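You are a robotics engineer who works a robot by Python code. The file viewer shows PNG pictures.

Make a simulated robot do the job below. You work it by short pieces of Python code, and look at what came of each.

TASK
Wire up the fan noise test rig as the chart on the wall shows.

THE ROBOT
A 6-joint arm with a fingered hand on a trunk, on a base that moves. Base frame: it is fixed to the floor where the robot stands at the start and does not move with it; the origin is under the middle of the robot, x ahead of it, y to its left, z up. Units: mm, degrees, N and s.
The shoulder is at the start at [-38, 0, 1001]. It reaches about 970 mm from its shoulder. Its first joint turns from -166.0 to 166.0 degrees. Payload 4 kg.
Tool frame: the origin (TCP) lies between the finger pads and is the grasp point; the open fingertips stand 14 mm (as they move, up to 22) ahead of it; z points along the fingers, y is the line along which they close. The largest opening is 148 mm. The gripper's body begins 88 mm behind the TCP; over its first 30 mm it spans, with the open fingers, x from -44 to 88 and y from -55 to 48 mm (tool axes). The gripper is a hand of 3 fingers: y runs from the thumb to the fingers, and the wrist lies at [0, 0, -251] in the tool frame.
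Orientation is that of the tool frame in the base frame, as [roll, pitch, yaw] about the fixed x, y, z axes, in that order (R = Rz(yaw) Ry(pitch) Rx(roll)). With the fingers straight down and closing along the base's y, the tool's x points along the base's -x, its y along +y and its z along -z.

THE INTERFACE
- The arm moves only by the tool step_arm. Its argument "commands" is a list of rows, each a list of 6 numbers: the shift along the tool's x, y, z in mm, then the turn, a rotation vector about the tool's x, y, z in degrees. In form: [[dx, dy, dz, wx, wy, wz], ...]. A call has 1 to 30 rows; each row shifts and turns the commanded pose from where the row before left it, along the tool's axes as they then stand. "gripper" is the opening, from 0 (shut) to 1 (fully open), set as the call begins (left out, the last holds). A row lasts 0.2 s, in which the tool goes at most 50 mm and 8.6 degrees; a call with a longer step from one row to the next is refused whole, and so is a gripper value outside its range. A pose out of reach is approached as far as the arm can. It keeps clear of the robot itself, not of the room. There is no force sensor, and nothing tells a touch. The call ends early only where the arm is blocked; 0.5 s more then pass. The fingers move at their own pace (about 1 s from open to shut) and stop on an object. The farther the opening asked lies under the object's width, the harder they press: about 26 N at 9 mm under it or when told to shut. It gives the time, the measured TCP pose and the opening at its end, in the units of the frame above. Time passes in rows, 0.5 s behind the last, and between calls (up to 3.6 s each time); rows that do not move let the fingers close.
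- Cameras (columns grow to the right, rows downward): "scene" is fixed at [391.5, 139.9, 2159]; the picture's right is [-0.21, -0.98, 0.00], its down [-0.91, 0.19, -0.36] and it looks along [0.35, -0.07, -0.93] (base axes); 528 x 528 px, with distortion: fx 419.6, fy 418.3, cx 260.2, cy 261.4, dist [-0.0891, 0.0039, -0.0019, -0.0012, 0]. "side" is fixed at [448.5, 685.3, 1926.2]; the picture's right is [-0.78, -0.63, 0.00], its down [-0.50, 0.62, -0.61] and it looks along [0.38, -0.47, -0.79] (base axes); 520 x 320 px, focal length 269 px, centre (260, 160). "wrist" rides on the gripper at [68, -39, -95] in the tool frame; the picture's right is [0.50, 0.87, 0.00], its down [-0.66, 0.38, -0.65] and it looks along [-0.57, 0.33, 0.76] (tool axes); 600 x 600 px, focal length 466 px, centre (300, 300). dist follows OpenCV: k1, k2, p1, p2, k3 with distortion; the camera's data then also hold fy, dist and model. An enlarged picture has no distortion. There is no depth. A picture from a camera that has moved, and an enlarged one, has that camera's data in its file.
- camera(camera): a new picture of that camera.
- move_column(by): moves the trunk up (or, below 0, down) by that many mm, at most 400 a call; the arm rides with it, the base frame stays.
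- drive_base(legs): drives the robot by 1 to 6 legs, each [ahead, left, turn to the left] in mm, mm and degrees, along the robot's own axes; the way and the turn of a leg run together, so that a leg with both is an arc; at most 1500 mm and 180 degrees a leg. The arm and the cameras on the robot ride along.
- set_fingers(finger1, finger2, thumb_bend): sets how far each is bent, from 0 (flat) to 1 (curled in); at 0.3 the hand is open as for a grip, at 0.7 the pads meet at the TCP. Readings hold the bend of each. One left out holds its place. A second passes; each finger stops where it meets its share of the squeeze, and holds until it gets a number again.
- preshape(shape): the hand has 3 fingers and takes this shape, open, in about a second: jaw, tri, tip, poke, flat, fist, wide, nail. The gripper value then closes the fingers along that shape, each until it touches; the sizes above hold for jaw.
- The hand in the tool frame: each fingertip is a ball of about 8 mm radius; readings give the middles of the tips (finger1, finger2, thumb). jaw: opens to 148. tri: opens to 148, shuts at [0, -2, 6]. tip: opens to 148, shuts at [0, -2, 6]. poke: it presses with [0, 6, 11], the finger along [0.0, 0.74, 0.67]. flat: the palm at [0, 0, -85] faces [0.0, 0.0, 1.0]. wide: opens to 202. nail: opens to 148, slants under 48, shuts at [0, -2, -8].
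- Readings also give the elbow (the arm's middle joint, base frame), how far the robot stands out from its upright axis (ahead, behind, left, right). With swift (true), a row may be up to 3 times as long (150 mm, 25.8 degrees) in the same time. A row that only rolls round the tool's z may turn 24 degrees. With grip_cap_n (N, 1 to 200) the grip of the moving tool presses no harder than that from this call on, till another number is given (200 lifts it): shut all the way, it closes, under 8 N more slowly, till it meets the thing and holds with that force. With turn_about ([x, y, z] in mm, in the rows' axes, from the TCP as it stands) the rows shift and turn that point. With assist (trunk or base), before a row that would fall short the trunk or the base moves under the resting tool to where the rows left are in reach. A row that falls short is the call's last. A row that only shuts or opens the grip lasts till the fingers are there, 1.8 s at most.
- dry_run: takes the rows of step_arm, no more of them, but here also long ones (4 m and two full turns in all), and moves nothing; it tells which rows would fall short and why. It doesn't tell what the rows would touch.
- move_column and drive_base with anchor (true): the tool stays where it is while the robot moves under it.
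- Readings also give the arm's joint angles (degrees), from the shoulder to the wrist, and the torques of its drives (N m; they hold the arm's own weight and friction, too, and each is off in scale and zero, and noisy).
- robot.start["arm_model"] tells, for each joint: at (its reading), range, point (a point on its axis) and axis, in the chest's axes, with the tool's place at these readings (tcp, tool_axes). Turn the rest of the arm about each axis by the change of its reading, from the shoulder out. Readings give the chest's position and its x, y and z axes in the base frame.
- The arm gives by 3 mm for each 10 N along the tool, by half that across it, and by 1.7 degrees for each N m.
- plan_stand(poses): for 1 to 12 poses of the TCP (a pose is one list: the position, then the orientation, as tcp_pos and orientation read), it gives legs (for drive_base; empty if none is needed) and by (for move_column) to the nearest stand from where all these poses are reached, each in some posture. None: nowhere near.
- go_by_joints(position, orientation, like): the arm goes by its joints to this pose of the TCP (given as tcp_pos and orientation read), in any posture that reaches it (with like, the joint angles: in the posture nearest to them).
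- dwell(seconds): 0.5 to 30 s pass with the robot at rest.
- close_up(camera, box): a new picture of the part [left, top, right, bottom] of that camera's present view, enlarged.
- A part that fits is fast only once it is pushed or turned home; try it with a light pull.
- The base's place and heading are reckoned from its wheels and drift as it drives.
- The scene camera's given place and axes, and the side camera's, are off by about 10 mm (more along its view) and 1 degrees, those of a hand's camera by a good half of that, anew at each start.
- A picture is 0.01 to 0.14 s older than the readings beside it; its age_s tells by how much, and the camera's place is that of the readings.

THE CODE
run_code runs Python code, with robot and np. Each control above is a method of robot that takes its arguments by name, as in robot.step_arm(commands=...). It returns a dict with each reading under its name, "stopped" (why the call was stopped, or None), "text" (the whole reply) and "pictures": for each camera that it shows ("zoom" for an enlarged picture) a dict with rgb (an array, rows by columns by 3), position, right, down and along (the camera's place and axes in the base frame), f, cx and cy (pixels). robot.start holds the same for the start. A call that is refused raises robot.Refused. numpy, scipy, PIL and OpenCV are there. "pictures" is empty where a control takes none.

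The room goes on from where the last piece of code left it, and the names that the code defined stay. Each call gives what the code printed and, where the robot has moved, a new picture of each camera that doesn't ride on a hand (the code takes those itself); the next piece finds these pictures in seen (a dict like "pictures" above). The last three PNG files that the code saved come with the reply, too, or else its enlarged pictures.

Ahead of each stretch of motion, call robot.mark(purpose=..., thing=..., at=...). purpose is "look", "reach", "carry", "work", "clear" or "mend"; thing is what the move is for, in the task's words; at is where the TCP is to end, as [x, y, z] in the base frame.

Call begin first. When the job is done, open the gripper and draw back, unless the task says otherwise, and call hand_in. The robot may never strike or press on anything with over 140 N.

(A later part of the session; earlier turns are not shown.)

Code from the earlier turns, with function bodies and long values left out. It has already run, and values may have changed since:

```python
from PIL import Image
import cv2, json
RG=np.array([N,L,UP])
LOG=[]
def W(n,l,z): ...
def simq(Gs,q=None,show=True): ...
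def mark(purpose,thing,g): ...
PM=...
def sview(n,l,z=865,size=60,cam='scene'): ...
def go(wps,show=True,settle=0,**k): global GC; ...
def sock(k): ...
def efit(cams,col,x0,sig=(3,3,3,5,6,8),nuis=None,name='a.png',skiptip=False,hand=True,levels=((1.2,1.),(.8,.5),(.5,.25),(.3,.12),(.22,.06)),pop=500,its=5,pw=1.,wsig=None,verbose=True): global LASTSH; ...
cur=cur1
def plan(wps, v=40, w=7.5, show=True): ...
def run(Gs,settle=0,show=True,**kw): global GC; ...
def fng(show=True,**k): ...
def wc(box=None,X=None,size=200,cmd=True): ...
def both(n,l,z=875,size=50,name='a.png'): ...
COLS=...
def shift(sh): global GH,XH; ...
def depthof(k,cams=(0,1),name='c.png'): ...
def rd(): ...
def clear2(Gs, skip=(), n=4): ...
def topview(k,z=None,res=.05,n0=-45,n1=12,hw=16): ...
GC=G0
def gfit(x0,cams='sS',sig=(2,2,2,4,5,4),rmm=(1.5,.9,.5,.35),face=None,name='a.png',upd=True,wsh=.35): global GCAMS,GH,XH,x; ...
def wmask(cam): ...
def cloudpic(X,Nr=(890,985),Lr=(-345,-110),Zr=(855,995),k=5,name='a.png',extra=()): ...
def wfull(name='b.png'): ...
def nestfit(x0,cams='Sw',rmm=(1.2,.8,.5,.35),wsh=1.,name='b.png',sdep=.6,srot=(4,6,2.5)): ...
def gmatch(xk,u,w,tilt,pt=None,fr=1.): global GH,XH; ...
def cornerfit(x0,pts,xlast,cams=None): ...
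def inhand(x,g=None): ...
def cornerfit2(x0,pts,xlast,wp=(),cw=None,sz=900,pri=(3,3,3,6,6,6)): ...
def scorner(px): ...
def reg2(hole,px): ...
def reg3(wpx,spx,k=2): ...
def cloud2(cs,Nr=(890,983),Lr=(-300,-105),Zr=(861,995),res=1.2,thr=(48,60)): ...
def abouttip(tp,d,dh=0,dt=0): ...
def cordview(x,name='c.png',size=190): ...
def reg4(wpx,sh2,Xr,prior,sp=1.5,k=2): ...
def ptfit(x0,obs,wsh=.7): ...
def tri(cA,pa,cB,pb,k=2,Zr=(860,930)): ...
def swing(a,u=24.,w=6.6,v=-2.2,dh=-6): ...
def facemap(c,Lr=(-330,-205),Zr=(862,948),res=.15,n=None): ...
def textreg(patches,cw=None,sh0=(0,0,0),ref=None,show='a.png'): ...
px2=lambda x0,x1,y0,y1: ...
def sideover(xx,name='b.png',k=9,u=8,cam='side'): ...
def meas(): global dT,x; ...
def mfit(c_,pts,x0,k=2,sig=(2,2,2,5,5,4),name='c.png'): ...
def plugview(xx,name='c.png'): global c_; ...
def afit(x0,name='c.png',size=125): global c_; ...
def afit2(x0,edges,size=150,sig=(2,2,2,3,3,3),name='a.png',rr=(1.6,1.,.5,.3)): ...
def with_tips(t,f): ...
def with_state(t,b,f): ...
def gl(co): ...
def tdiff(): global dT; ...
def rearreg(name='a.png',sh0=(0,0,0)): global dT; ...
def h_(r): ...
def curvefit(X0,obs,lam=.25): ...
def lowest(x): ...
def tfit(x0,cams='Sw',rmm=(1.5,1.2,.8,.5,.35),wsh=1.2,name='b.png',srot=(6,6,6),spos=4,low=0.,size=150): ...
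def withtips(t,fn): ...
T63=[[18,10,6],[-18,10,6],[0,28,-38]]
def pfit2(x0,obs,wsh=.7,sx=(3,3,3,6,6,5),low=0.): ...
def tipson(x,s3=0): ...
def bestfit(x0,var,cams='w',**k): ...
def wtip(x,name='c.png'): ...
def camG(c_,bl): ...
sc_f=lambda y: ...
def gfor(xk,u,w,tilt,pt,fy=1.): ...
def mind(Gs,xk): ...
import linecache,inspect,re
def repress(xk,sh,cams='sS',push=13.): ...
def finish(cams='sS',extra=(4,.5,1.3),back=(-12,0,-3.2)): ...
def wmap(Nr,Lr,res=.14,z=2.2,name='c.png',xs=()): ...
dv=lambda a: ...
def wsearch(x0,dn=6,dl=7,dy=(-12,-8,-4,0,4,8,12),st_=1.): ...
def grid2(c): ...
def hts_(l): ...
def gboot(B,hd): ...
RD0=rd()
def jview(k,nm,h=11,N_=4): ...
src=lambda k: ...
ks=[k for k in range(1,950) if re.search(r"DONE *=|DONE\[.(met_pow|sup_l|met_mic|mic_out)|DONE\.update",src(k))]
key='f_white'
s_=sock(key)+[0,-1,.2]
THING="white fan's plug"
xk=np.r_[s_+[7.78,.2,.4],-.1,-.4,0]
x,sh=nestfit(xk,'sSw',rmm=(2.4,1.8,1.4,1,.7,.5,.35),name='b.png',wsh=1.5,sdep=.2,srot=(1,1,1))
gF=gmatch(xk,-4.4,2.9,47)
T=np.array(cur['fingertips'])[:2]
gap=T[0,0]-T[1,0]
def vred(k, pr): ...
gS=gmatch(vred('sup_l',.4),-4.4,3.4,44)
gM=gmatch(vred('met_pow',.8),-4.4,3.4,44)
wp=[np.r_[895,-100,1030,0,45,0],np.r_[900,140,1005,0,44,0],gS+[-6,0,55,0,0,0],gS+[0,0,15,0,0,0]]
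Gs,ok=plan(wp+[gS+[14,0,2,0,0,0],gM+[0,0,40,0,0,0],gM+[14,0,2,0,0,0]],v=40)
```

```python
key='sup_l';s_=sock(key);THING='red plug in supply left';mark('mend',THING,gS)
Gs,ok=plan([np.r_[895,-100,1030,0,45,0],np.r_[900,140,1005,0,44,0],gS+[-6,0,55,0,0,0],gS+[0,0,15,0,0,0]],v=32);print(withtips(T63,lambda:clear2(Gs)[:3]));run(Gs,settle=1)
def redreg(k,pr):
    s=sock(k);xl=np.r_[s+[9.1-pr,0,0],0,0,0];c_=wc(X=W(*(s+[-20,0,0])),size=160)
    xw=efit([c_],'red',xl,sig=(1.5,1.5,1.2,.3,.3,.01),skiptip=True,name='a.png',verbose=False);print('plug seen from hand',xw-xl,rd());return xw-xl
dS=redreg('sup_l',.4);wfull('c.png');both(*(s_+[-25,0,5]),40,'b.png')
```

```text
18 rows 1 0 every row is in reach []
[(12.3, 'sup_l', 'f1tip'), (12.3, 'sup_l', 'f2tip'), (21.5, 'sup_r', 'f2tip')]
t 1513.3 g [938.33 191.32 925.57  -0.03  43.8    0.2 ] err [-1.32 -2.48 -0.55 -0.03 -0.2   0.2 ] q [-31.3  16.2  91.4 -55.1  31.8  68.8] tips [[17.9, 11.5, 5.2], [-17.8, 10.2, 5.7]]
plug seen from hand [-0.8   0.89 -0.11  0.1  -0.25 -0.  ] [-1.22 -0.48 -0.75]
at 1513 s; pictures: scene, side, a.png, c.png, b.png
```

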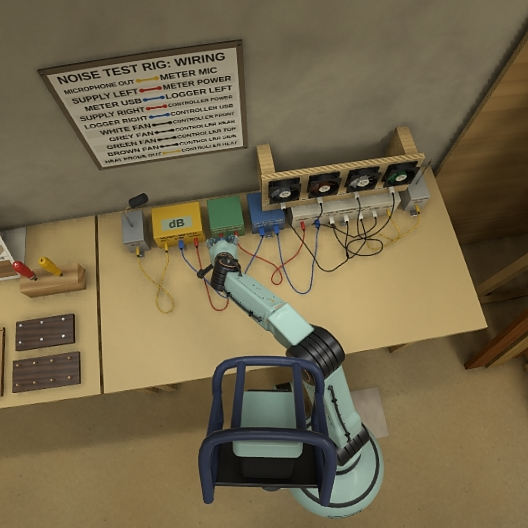

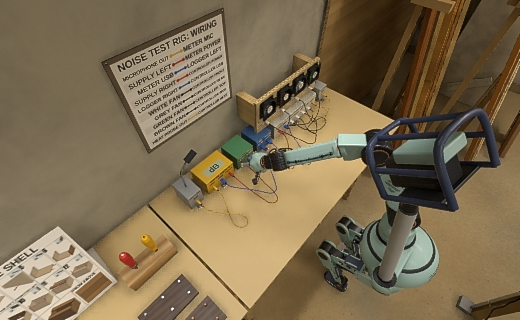

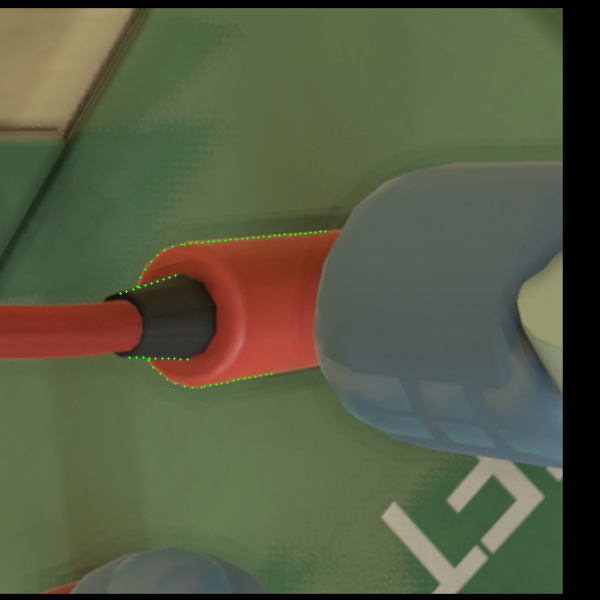

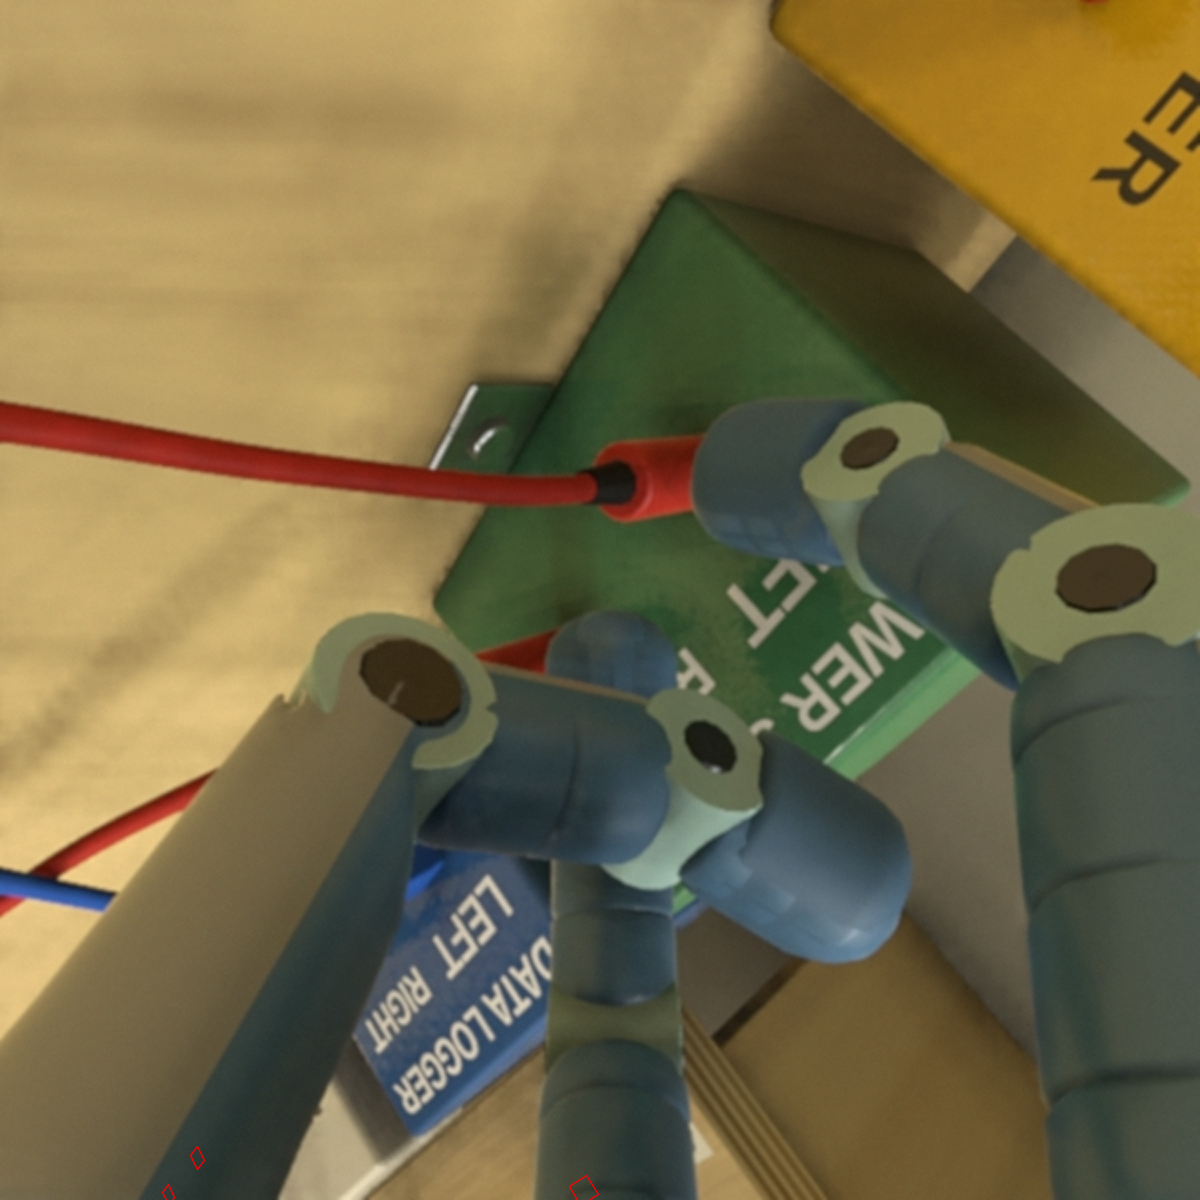

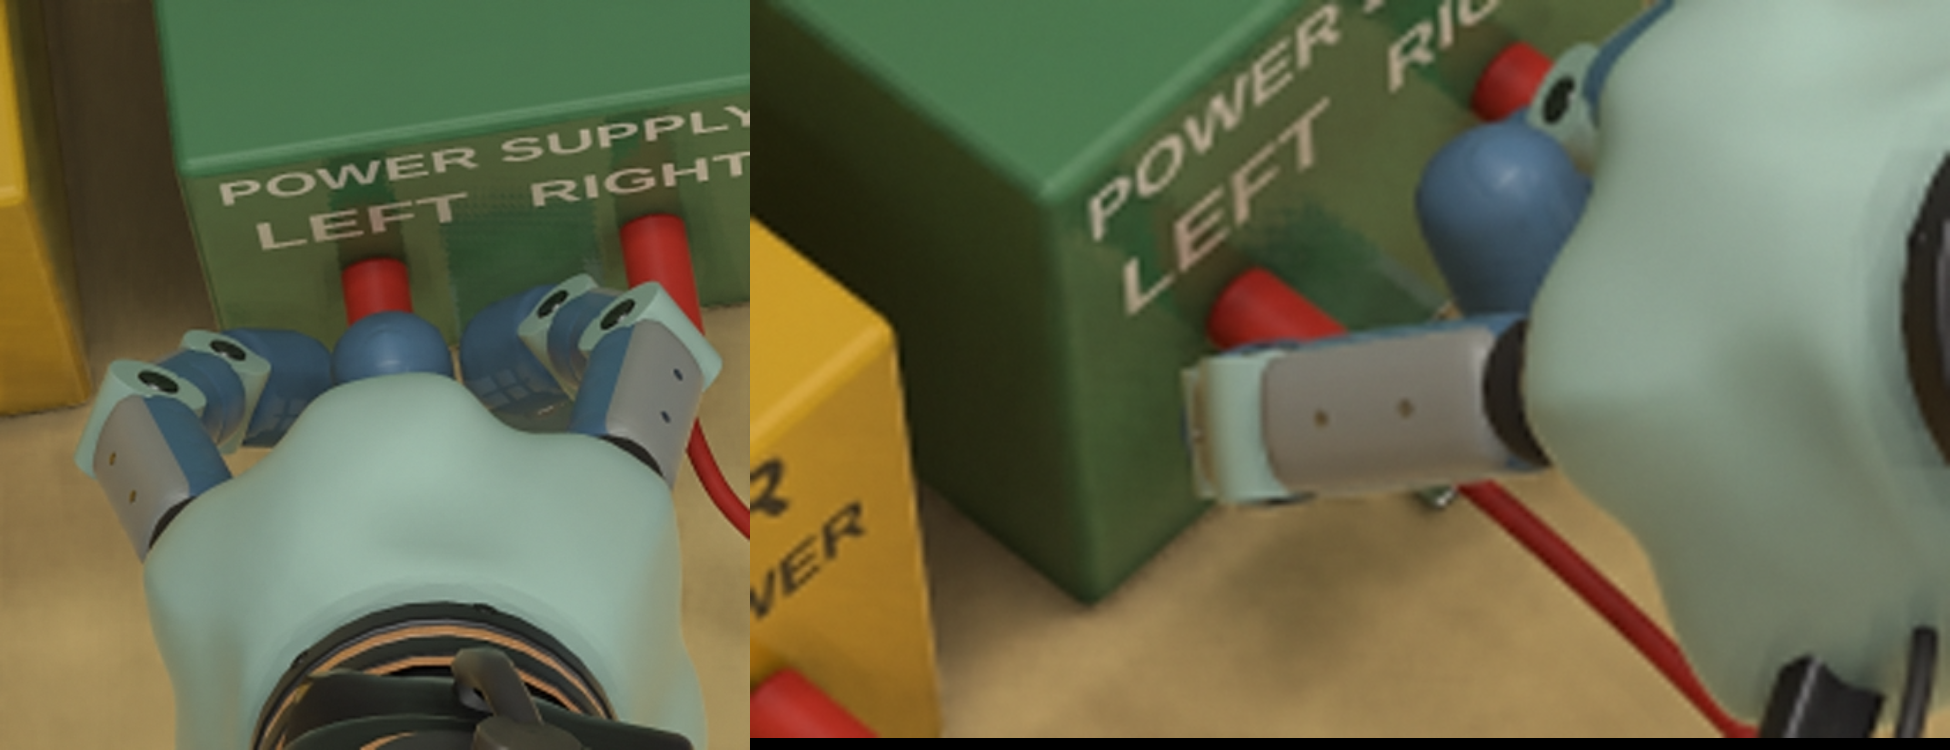

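```python
def redpress(k,pr,d):
    xk=vred(k,pr);xk[:3]+=d;gF=gmatch(xk,-4.6,3.6,44);go([gF],cmd=True,v=7,settle=1)
    fng(a=.725,b=.725);T=np.array(cur['fingertips'])[:2];gap=T[0,0]-T[1,0];print('gap',gap,tipson(xk),cur['joint torques']);cordview(xk,'c.png')
    if not 13.5<gap<21: return False
    G0=GC.copy();run(np.array([G0+np.r_[13*f,0,2.4*f,0,0,0] for f in (.2,.4,.6,.8,1)]));print(cur['joint torques'],tipson(xk));both(*(sock(k)+[-20,0,5]),30,'d.png')
    G0=GC.copy();mark('clear',THING,G0+[-14,0,45,0,0,0]);run(np.array([G0+np.r_[-10*f,0,-2.4*f,0,0,0] for f in (.3,.6,.85,1)]));print(cur['joint torques']);fng(a=.63,b=.63);return True
if redpress('sup_l',.4,dS):
    G0=GC.copy();key='met_pow';s_=sock(key);THING='red plug in meter power'
    Gs,ok=plan([G0+[-1,0,18,0,0,0],G0+[-6,14,42,0,0,0],gM+[-3,-12,42,0,0,0],gM+[0,0,15,0,0,0]],v=18);print(withtips(T63,lambda:clear2(Gs[1:])[:3]));mark('mend',THING,gM);run(Gs,settle=1)
    dM=redreg('met_pow',.8);depthof('sup_l',cams=(0,),name='t.png');wfull('b.png')
```

```text
Traceback (most recent call last):
  File "code956", line 7, in <module>
    if redpress('sup_l',.4,dS):
       ~~~~~~~~^^^^^^^^^^^^^^^
  File "code956", line 2, in redpress
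    xk=vred(k,pr);xk[:3]+=d;gF=gmatch(xk,-4.6,3.6,44);go([gF],cmd=True,v=7,settle=1)
                  ^^^^^^^^^
ValueError: operands could not be broadcast together with shapes (3,) (6,) (3,)
at 1513 s; pictures: none, as the robot has not moved
```

```python
if redpress('sup_l',.4,dS[:3]):
    G0=GC.copy();key='met_pow';s_=sock(key);THING='red plug in meter power'
    Gs,ok=plan([G0+[-1,0,18,0,0,0],G0+[-6,14,42,0,0,0],gM+[-3,-12,42,0,0,0],gM+[0,0,15,0,0,0]],v=18);print(withtips(T63,lambda:clear2(Gs[1:])[:3]));mark('mend',THING,gM);run(Gs,settle=1)
    dM=redreg('met_pow',.8);depthof('sup_l',cams=(0,),name='t.png');wfull('b.png')
    for nm in ('c.png','a.png','b.png'): Image.open(nm).copy().save(nm)
```

```text
t 1514.2 g [937.1  193.76 911.37  -0.03  43.8    0.2 ] err [-1.55 -0.94  0.16 -0.03 -0.2   0.2 ] q [-31.3  17.   92.7 -58.   30.6  72.3] tips [[17.9, 11.5, 5.2], [-17.8, 10.2, 5.7]]
t 1515.5 bend [0.69, 0.7, 1.0] [[9.7, 2.5, 6.8], [-7.9, 3.0, 6.5], [-0.4, 28.2, -38.9]] w 38.5
gap 17.6 [[-9.9, 9.7, -2.5], [-9.7, -7.9, -1.9]] [-0.64, -17.54, 0.51, -6.05, -0.04, -0.2, 0.09]
t 1517.0 g [946.12 192.48 912.97   0.07  43.6    0.  ] err [-5.53 -2.22 -0.64  0.07 -0.4  -0.  ] q [-30.7  18.1  90.3 -55.4  31.   69.2] tips [[9.9, -2.9, 4.1], [-7.0, -1.9, 2.9]]
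[3.02, -19.92, 0.6, -11.12, -1.39, -1.03, 0.1] [[-2.6, 9.9, -1.9], [-2.7, -7.0, -0.3]]
t 1518.3 g [939.06 192.64 911.97   0.17  43.8    0.3 ] err [-2.59 -2.05  0.76  0.17 -0.2   0.3 ] q [-31.1  17.3  92.1 -57.5  30.5  71.6] tips [[9.9, 1.7, 6.3], [-7.1, 2.9, 6.1]]
[-0.37, -18.68, 0.44, -7.29, -0.34, -0.28, 0.12]
t 1519.6 bend [0.63, 0.63, 1.0] [[17.6, 10.5, 5.6], [-18.8, 10.1, 6.4], [0.1, 27.6, -41.7]] w 39.2
10 rows 1 0 every row is in reach []
[(12.3, 'met_pow', 'f1tip'), (12.3, 'met_pow', 'f2tip'), (18.6, 'met_usb', 'f1tip')]
t 1521.9 g [936.99 276.15 925.97   0.07  43.8    0.3 ] err [-2.28 -2.53 -0.18  0.07 -0.2   0.3 ] q [-39.2  23.7  80.3 -54.9  40.   71.3] tips [[17.6, 10.5, 5.6], [-17.4, 11.0, 6.4]]
plug seen from hand [ 0.38  0.28 -0.85 -0.48  0.46  0.  ] [-2.18 -0.53 -0.38]
sup_l depth 8.5 of 9.1 off [-0.08  0.12] [ 0.8   0.31 -0.  ]
at 1522 s; pictures: scene, side, c.png, a.png, b.png
```

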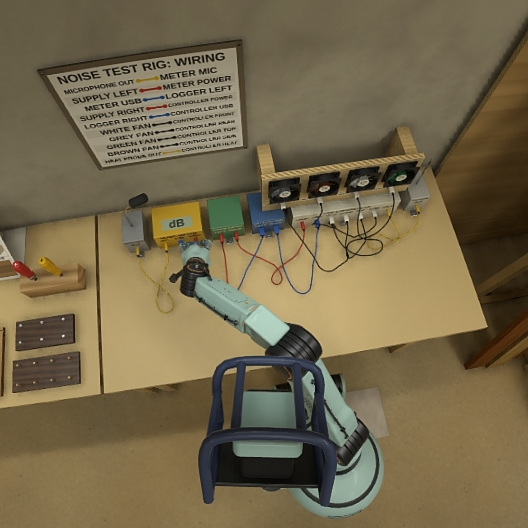

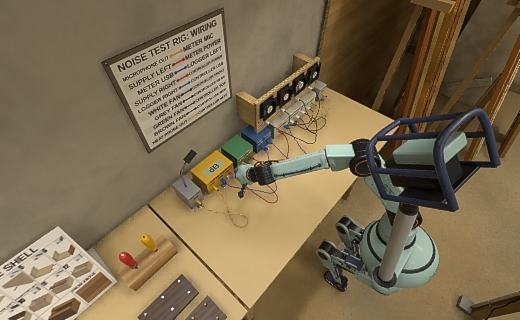

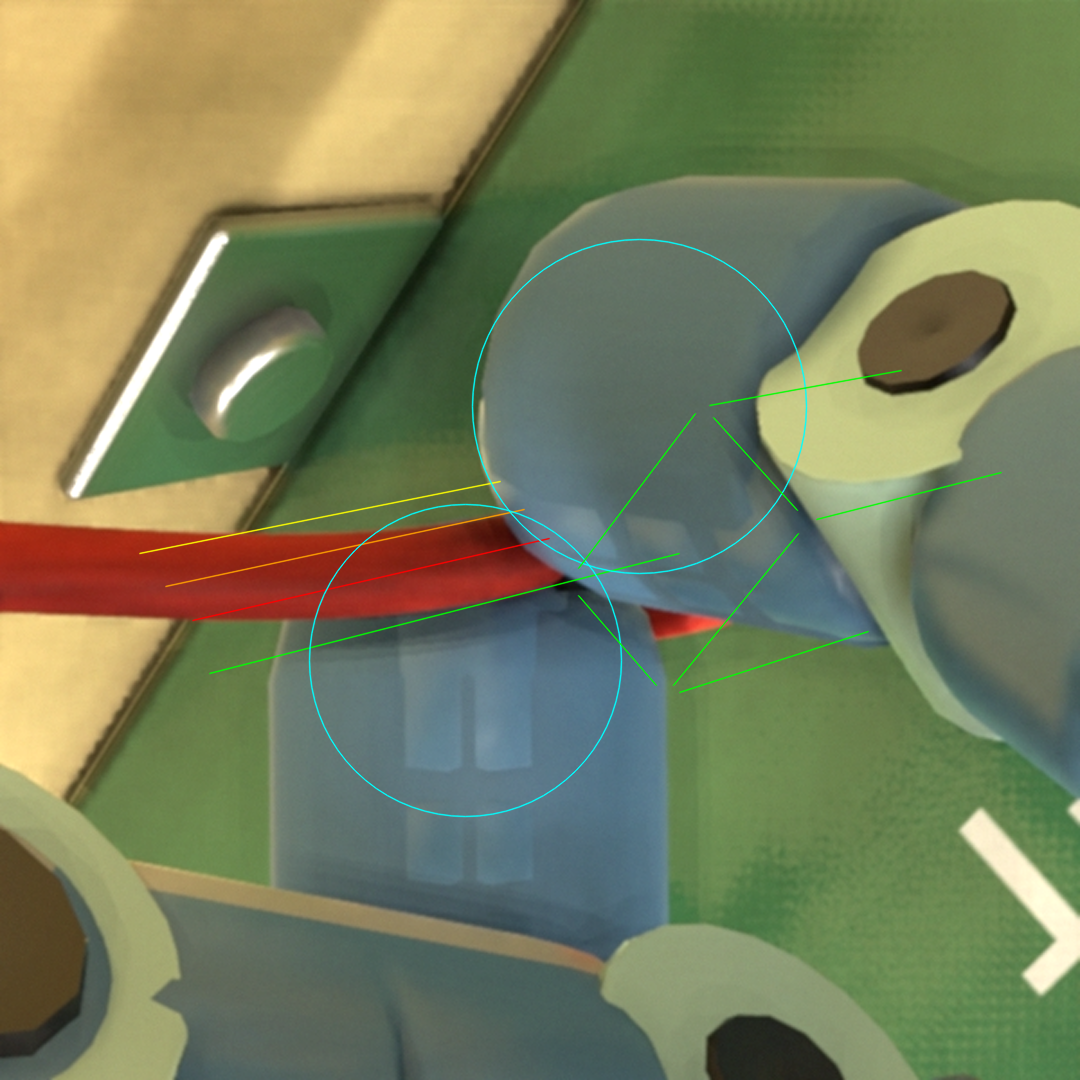

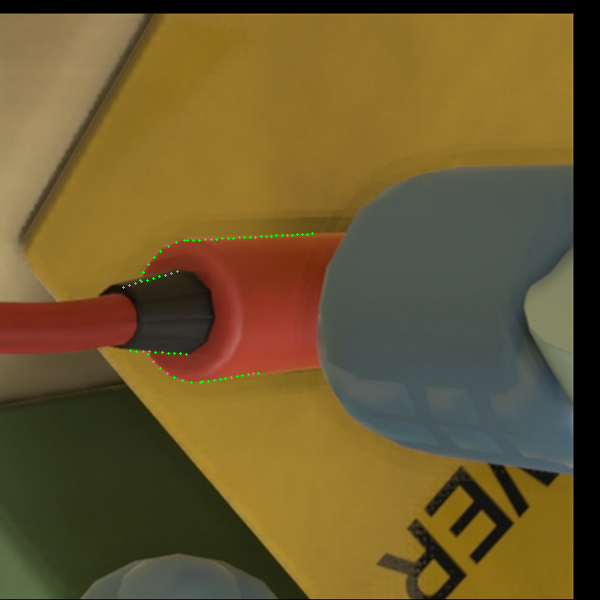

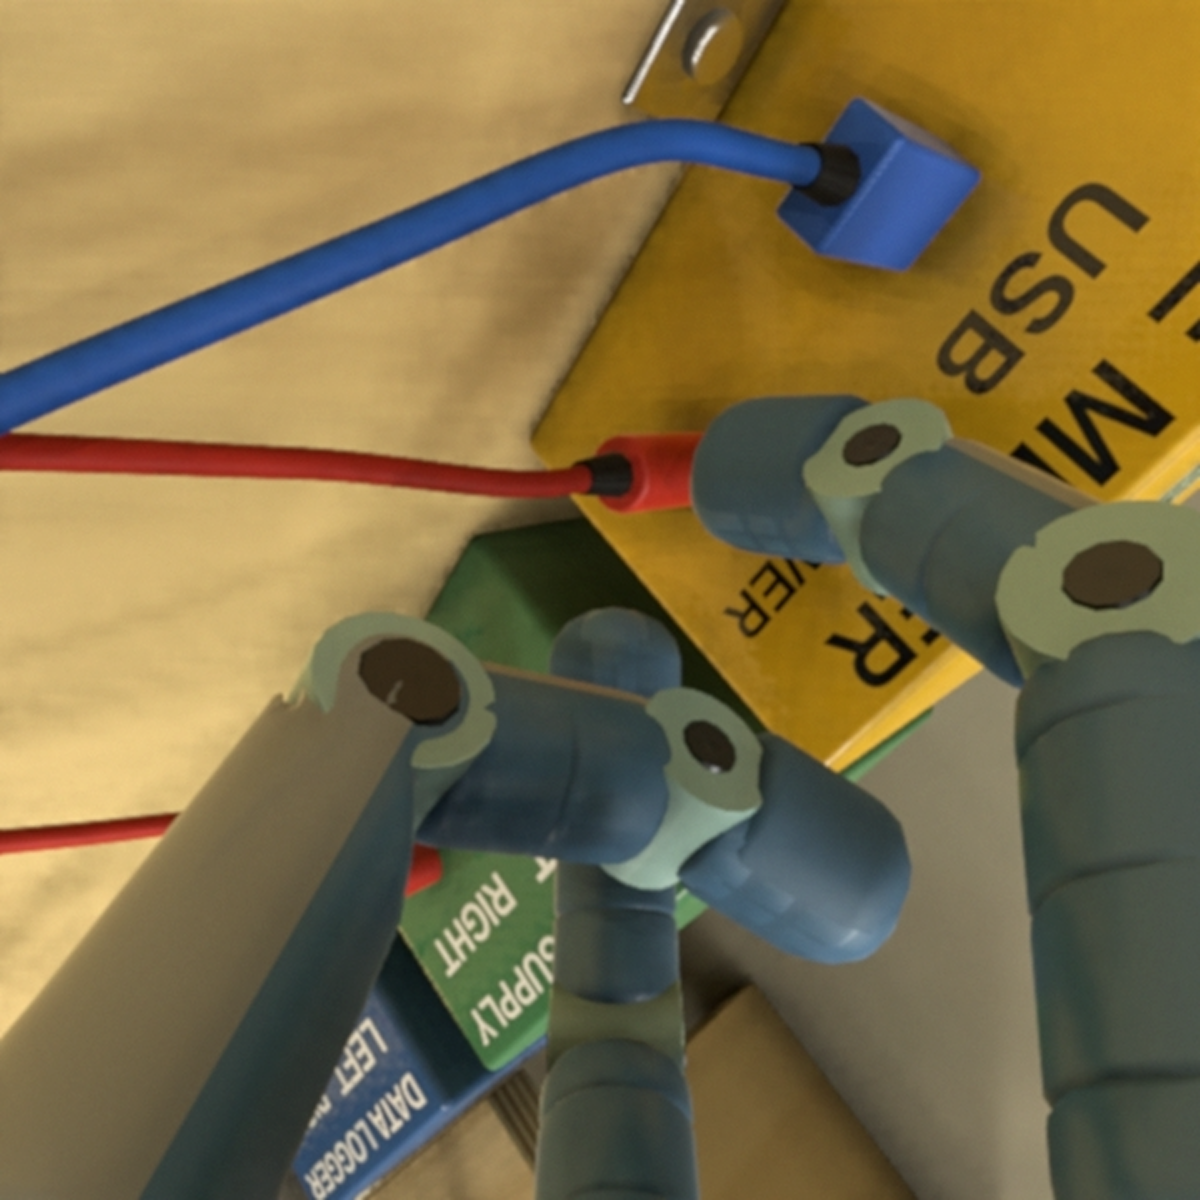

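```python
def meas(k,cams=(0,),name='t.png'):
    s=sock(k);col=COLS[k];cs=[sview(s[0]-12,s[1],s[2],30) if j==0 else sview(s[0]-12,s[1],s[2],22,'side') for j in cams]
    x_=efit(cs,col,np.r_[s+[PM[col]['t'][0]-.5,0,0],0,0,0],sig=(2.5,.05,.05,1.5,1,.01),skiptip=True,name=name,verbose=False);return round(x_[0]-s[0]-PM[col]['t'][0],2),x_[3:5].round(1)
print(meas('sup_l',name='a.png'),meas('sup_r'))
V=[cv2.resize(topview(k),None,fx=.45,fy=.45,interpolation=cv2.INTER_AREA) for k in ('sup_l','sup_r')]
J=[cv2.resize(jview(k,'scene'),(V[0].shape[0],)*2) for k in ('sup_l','sup_r')];Image.fromarray(np.hstack(V+J)).save('b.png');Image.open('d.png').copy().save('c.png')
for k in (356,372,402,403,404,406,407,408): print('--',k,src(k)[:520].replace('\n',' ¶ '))
```

```text
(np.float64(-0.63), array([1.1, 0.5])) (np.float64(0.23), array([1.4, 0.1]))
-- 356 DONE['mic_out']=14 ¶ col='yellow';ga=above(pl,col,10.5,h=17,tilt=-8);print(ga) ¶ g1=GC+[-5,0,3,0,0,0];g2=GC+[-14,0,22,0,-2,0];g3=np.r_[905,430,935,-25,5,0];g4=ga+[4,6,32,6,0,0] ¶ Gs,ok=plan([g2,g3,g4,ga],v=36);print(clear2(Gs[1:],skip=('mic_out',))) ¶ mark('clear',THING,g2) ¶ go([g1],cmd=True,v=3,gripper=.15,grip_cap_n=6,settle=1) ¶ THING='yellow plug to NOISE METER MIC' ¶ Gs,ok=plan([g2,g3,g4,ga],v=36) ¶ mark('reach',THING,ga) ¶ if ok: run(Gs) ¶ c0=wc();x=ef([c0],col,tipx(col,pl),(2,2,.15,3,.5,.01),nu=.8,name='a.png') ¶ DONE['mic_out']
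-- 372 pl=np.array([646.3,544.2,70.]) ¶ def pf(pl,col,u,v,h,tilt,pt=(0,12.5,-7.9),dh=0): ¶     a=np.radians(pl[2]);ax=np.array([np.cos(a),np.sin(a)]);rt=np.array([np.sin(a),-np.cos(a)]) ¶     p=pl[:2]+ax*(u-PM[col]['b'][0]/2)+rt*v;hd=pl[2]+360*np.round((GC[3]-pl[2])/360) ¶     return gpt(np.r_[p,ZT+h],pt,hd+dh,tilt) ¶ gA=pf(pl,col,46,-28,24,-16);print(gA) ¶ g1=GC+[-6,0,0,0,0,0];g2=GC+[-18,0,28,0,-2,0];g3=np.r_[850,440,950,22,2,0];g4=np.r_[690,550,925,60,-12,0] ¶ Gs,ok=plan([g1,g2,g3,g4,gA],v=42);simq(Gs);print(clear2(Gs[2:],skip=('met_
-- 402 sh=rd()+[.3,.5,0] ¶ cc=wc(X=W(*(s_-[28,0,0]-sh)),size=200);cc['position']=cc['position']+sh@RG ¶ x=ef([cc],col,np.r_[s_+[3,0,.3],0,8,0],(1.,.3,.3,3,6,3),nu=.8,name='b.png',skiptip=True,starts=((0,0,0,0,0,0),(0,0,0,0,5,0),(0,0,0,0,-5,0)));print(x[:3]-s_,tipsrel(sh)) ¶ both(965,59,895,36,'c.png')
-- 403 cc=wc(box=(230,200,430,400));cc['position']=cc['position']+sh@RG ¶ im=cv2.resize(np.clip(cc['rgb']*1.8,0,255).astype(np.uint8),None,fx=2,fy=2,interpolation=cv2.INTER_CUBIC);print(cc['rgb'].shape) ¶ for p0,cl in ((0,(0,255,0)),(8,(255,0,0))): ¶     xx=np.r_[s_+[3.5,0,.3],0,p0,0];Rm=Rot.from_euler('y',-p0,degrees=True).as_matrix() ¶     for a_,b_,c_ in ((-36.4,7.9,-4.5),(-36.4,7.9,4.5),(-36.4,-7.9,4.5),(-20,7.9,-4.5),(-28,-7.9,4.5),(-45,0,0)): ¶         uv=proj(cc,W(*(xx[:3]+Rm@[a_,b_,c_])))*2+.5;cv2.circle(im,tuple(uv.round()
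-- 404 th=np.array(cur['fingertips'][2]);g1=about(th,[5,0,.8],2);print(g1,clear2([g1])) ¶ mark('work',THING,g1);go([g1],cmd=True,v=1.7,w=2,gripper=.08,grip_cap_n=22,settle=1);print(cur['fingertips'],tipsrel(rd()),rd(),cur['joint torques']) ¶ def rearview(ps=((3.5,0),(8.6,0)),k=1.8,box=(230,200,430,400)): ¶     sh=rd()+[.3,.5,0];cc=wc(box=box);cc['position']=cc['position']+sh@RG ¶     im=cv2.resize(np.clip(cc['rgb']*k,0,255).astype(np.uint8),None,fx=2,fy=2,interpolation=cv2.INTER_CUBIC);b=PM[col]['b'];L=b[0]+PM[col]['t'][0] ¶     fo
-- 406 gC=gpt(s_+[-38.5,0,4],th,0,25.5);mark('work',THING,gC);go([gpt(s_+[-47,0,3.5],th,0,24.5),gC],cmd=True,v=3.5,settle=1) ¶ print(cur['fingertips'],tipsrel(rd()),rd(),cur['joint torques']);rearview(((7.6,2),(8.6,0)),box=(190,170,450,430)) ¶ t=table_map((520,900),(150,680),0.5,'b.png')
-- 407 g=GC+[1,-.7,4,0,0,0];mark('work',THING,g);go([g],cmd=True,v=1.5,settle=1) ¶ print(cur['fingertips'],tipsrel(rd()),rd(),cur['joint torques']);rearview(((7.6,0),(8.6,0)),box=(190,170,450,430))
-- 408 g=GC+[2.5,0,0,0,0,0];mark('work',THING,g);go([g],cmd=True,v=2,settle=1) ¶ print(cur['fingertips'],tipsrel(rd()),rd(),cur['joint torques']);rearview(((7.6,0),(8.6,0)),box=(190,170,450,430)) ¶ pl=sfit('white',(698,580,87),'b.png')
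at 1522 s; pictures: t.png, b.png, c.png
```

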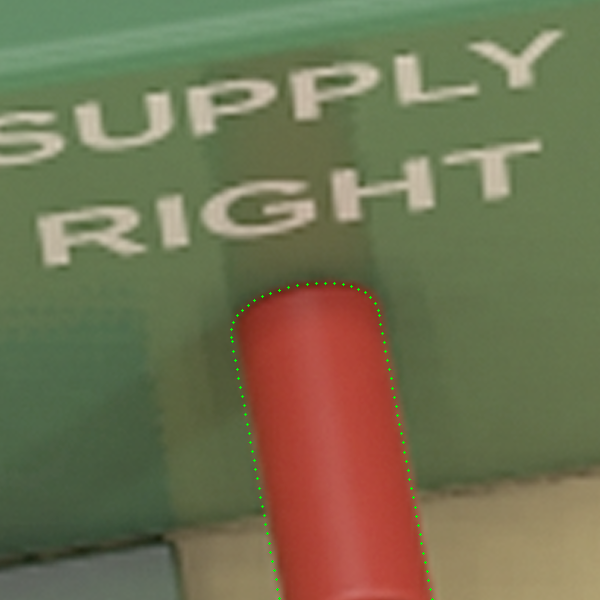

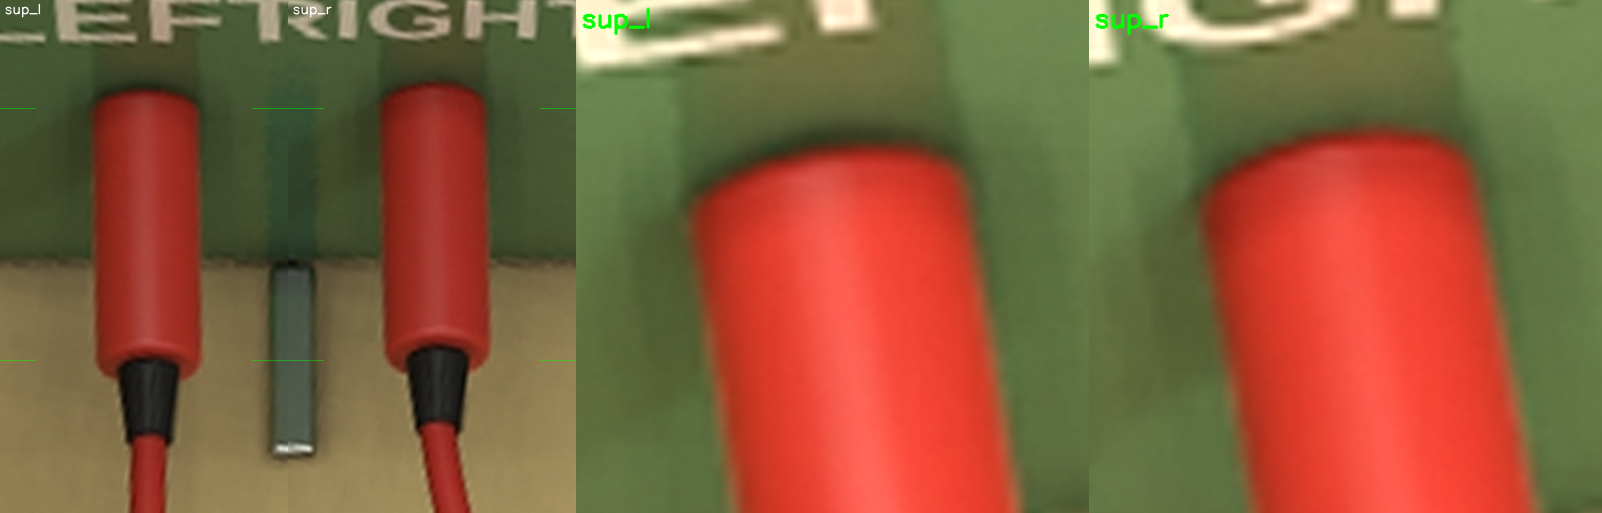

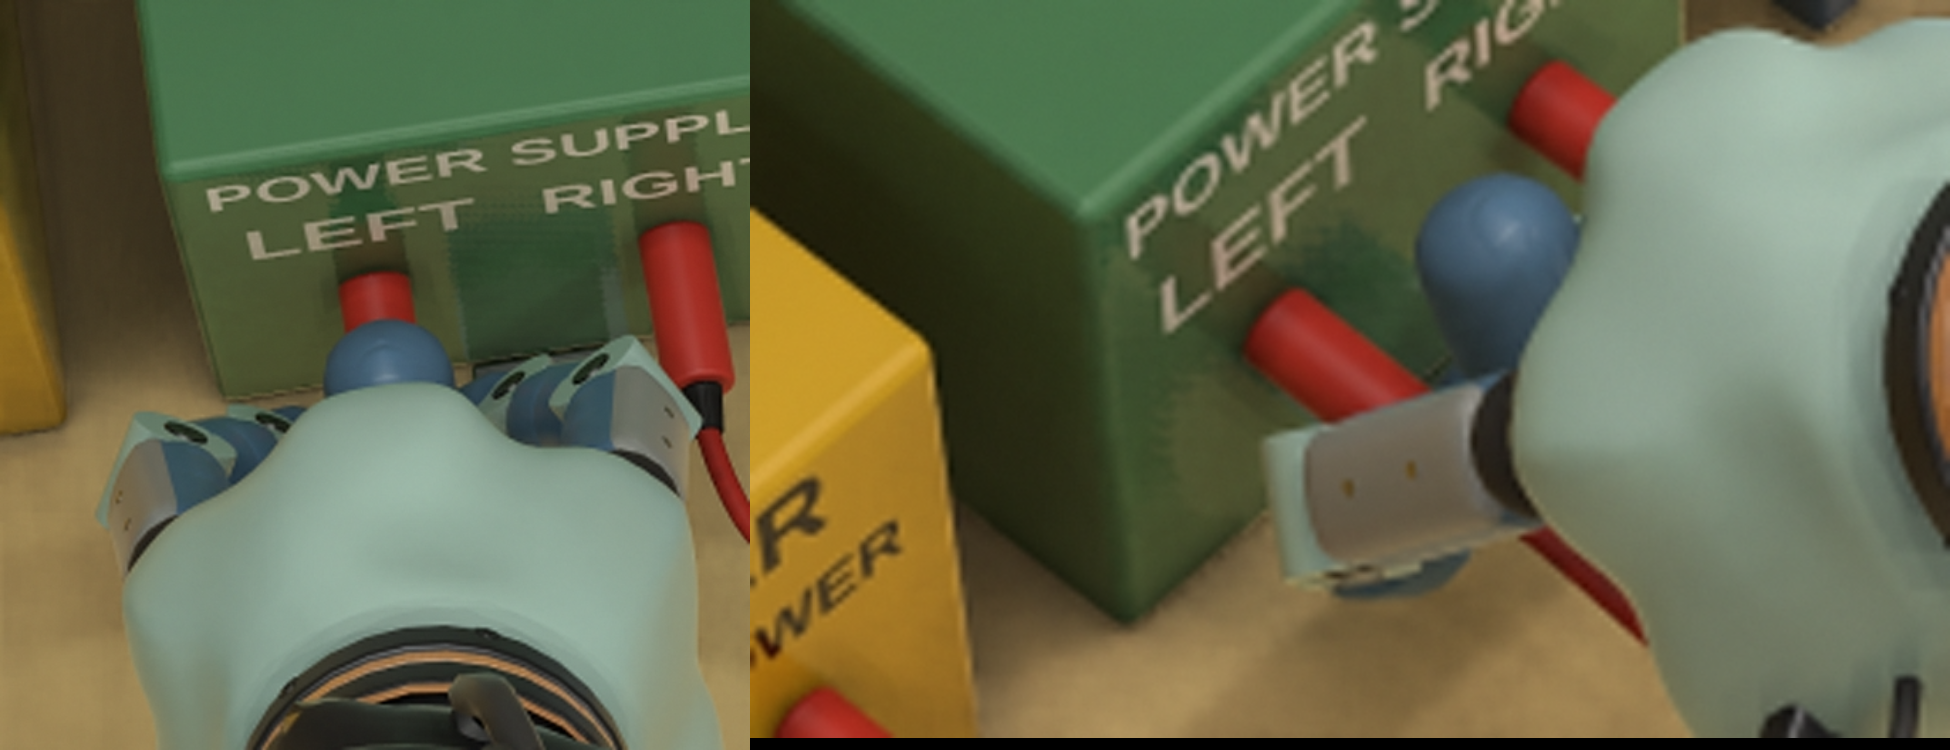

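```python
both(*(sock('sup_l')+[-20,0,5]),30,'t.png')
A=np.array(Image.open('d.png').convert('RGB')).astype(float);B=np.array(Image.open('t.png').convert('RGB')).astype(float)
def arc(I,x0,x1,y0,y1):
    r=(I[y0:y1,x0:x1,0]-I[y0:y1,x0:x1,1]).mean(1);h=(r.max()+r.min())/2;i=np.argmax(r>h);return y0+i-1+(h-r[i-1])/(r[i]-r[i-1])
for nm,I in (('load',A),('now',B)): print(nm,arc(I,368,388,250,300),arc(I,666,686,200,250))
Image.fromarray(cv2.resize(np.hstack([A[200:340,300:740],B[200:340,300:740]]).astype(np.uint8),None,fx=2.2,fy=2.2,interpolation=cv2.INTER_CUBIC)).save('a.png')
for l in LOG:
    if 1513<l['time']<1520: print(l['time'],l['tcp_pos'],l['joint torques'],l['fingertips'][:2])
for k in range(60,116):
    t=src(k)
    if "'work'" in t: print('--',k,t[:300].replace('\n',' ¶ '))
last=None
for l in LOG:
    if l['time']<330 and 'tcp_pos' in l:
        p=RG@np.array(l['tcp_pos'])
        if p[0]>945 and p[2]<925: print(l['time'],p.round(1),l['joint torques'][:4])
```

```text
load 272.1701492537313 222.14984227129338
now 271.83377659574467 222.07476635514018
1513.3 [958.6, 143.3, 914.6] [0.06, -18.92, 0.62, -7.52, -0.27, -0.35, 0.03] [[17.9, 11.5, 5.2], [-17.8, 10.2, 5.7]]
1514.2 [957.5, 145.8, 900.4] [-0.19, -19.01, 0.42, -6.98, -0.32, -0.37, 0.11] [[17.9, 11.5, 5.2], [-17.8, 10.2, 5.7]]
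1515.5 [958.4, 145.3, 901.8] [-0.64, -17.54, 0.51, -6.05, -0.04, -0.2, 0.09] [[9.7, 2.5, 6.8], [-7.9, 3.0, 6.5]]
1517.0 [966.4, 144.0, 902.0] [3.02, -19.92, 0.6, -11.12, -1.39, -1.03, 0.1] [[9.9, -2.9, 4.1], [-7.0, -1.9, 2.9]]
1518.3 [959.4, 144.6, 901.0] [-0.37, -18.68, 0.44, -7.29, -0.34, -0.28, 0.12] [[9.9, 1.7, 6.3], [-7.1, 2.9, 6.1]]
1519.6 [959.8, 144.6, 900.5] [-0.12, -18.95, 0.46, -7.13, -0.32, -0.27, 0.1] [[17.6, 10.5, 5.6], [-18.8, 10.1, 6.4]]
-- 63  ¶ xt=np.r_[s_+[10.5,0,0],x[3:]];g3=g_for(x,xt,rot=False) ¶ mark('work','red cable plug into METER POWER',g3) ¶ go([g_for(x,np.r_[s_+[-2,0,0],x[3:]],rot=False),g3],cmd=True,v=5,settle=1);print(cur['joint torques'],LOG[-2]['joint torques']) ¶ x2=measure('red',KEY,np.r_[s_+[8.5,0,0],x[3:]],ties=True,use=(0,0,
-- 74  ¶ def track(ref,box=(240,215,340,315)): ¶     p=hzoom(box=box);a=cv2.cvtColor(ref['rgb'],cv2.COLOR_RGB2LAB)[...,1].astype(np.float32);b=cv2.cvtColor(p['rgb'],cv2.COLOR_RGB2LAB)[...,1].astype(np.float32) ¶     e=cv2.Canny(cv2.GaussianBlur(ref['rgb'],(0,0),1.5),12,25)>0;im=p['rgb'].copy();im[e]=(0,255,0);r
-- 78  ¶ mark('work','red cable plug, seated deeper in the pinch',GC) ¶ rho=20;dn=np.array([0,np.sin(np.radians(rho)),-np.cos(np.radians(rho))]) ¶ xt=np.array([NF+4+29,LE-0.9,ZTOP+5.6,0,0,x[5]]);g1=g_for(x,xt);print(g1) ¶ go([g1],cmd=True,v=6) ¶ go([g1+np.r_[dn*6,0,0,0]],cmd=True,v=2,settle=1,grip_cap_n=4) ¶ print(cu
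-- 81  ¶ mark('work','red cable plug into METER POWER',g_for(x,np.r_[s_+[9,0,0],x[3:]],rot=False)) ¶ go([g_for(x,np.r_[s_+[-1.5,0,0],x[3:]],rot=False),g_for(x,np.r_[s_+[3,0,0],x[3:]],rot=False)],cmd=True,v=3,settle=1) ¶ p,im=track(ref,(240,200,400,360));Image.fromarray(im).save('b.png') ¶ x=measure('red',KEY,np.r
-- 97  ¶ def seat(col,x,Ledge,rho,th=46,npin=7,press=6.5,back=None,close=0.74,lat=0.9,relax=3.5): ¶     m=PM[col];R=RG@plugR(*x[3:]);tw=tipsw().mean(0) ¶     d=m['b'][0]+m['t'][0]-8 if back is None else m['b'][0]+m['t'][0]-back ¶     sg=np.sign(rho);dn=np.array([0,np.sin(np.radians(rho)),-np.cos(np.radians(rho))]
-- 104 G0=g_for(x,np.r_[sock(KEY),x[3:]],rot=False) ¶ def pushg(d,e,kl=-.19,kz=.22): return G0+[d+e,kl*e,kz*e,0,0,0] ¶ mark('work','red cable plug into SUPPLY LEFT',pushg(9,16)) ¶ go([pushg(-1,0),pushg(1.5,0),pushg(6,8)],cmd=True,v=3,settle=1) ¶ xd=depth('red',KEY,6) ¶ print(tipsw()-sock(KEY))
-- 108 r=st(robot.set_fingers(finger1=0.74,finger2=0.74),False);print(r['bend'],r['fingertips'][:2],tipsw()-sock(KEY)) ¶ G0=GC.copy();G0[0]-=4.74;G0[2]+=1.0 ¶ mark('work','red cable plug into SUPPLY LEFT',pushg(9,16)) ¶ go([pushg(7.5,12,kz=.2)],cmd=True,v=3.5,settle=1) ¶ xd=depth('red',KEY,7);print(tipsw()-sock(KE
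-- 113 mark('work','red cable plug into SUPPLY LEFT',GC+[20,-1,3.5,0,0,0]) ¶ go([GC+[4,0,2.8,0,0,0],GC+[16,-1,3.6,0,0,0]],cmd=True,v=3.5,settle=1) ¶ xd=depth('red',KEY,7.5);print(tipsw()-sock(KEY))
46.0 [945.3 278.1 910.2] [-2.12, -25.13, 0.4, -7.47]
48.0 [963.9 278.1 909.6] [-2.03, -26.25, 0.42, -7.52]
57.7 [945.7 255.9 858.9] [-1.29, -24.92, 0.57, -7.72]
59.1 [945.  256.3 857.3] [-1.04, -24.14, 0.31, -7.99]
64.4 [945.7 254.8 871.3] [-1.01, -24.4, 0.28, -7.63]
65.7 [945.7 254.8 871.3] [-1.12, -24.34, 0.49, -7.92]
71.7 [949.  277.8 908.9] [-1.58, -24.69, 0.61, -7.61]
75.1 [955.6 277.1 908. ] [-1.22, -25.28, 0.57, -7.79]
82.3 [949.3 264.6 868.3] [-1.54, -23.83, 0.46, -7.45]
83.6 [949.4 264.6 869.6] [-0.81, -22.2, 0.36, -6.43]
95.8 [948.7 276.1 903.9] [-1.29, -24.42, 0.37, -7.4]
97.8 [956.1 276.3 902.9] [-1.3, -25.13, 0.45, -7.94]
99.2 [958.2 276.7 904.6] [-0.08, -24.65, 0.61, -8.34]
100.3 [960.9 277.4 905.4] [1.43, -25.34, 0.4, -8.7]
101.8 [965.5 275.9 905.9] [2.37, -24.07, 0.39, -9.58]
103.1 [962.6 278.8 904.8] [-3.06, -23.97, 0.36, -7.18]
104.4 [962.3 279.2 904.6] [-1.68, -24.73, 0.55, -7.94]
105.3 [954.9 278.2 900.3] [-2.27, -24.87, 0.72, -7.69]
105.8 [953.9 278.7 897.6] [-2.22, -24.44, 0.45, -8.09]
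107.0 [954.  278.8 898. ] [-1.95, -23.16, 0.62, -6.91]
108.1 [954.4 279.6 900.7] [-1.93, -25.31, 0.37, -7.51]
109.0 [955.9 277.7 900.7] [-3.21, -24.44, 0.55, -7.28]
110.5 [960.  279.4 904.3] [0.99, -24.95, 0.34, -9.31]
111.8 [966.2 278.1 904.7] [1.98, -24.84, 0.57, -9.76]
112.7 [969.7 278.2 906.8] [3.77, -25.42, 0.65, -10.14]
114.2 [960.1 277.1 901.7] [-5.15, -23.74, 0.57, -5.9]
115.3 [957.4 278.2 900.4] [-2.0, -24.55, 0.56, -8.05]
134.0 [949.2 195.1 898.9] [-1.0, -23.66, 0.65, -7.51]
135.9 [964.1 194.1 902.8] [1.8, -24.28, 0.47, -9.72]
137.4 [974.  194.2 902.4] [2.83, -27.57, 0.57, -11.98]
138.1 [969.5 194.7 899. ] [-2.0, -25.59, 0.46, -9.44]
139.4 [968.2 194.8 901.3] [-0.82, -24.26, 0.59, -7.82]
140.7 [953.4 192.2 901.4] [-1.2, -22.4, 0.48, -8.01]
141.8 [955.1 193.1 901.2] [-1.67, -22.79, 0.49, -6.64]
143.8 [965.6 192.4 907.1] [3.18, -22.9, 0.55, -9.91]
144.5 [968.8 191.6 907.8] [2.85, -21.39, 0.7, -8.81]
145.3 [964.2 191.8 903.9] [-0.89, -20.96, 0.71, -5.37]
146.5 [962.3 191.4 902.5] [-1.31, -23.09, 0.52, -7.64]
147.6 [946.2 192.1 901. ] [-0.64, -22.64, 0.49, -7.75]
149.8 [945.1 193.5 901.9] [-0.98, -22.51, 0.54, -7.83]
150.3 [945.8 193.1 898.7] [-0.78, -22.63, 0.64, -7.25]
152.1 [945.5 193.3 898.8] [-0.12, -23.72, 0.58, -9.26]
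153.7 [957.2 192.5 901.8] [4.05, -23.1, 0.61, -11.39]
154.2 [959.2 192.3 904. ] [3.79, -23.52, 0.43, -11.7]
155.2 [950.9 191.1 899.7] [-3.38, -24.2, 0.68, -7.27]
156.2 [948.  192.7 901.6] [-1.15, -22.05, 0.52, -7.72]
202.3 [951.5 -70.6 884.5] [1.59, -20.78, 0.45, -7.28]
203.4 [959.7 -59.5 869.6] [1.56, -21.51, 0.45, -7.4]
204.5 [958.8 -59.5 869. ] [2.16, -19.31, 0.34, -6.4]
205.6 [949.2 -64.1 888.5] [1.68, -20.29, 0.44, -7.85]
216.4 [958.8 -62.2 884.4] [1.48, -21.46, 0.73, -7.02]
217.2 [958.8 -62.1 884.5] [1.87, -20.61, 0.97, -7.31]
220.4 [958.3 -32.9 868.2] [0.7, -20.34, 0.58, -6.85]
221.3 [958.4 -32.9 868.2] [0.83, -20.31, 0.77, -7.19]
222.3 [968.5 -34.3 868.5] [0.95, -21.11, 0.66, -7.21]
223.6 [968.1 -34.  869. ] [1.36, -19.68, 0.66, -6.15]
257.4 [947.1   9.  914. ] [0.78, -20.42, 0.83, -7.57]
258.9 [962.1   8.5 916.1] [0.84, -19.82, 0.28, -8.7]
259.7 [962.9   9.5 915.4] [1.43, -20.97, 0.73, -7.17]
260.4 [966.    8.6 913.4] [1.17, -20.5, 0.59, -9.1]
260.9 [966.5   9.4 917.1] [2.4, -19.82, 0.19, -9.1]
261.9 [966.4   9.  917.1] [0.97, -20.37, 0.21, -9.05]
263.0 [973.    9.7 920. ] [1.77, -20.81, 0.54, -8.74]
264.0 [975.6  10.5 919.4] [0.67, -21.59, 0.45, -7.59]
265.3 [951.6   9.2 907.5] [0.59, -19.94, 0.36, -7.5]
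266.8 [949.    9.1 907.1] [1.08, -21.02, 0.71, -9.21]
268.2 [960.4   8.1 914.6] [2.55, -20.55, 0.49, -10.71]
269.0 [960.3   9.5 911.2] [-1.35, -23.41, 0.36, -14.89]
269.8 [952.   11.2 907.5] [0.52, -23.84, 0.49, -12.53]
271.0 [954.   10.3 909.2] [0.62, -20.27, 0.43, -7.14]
at 1522 s; pictures: t.png, a.png
```

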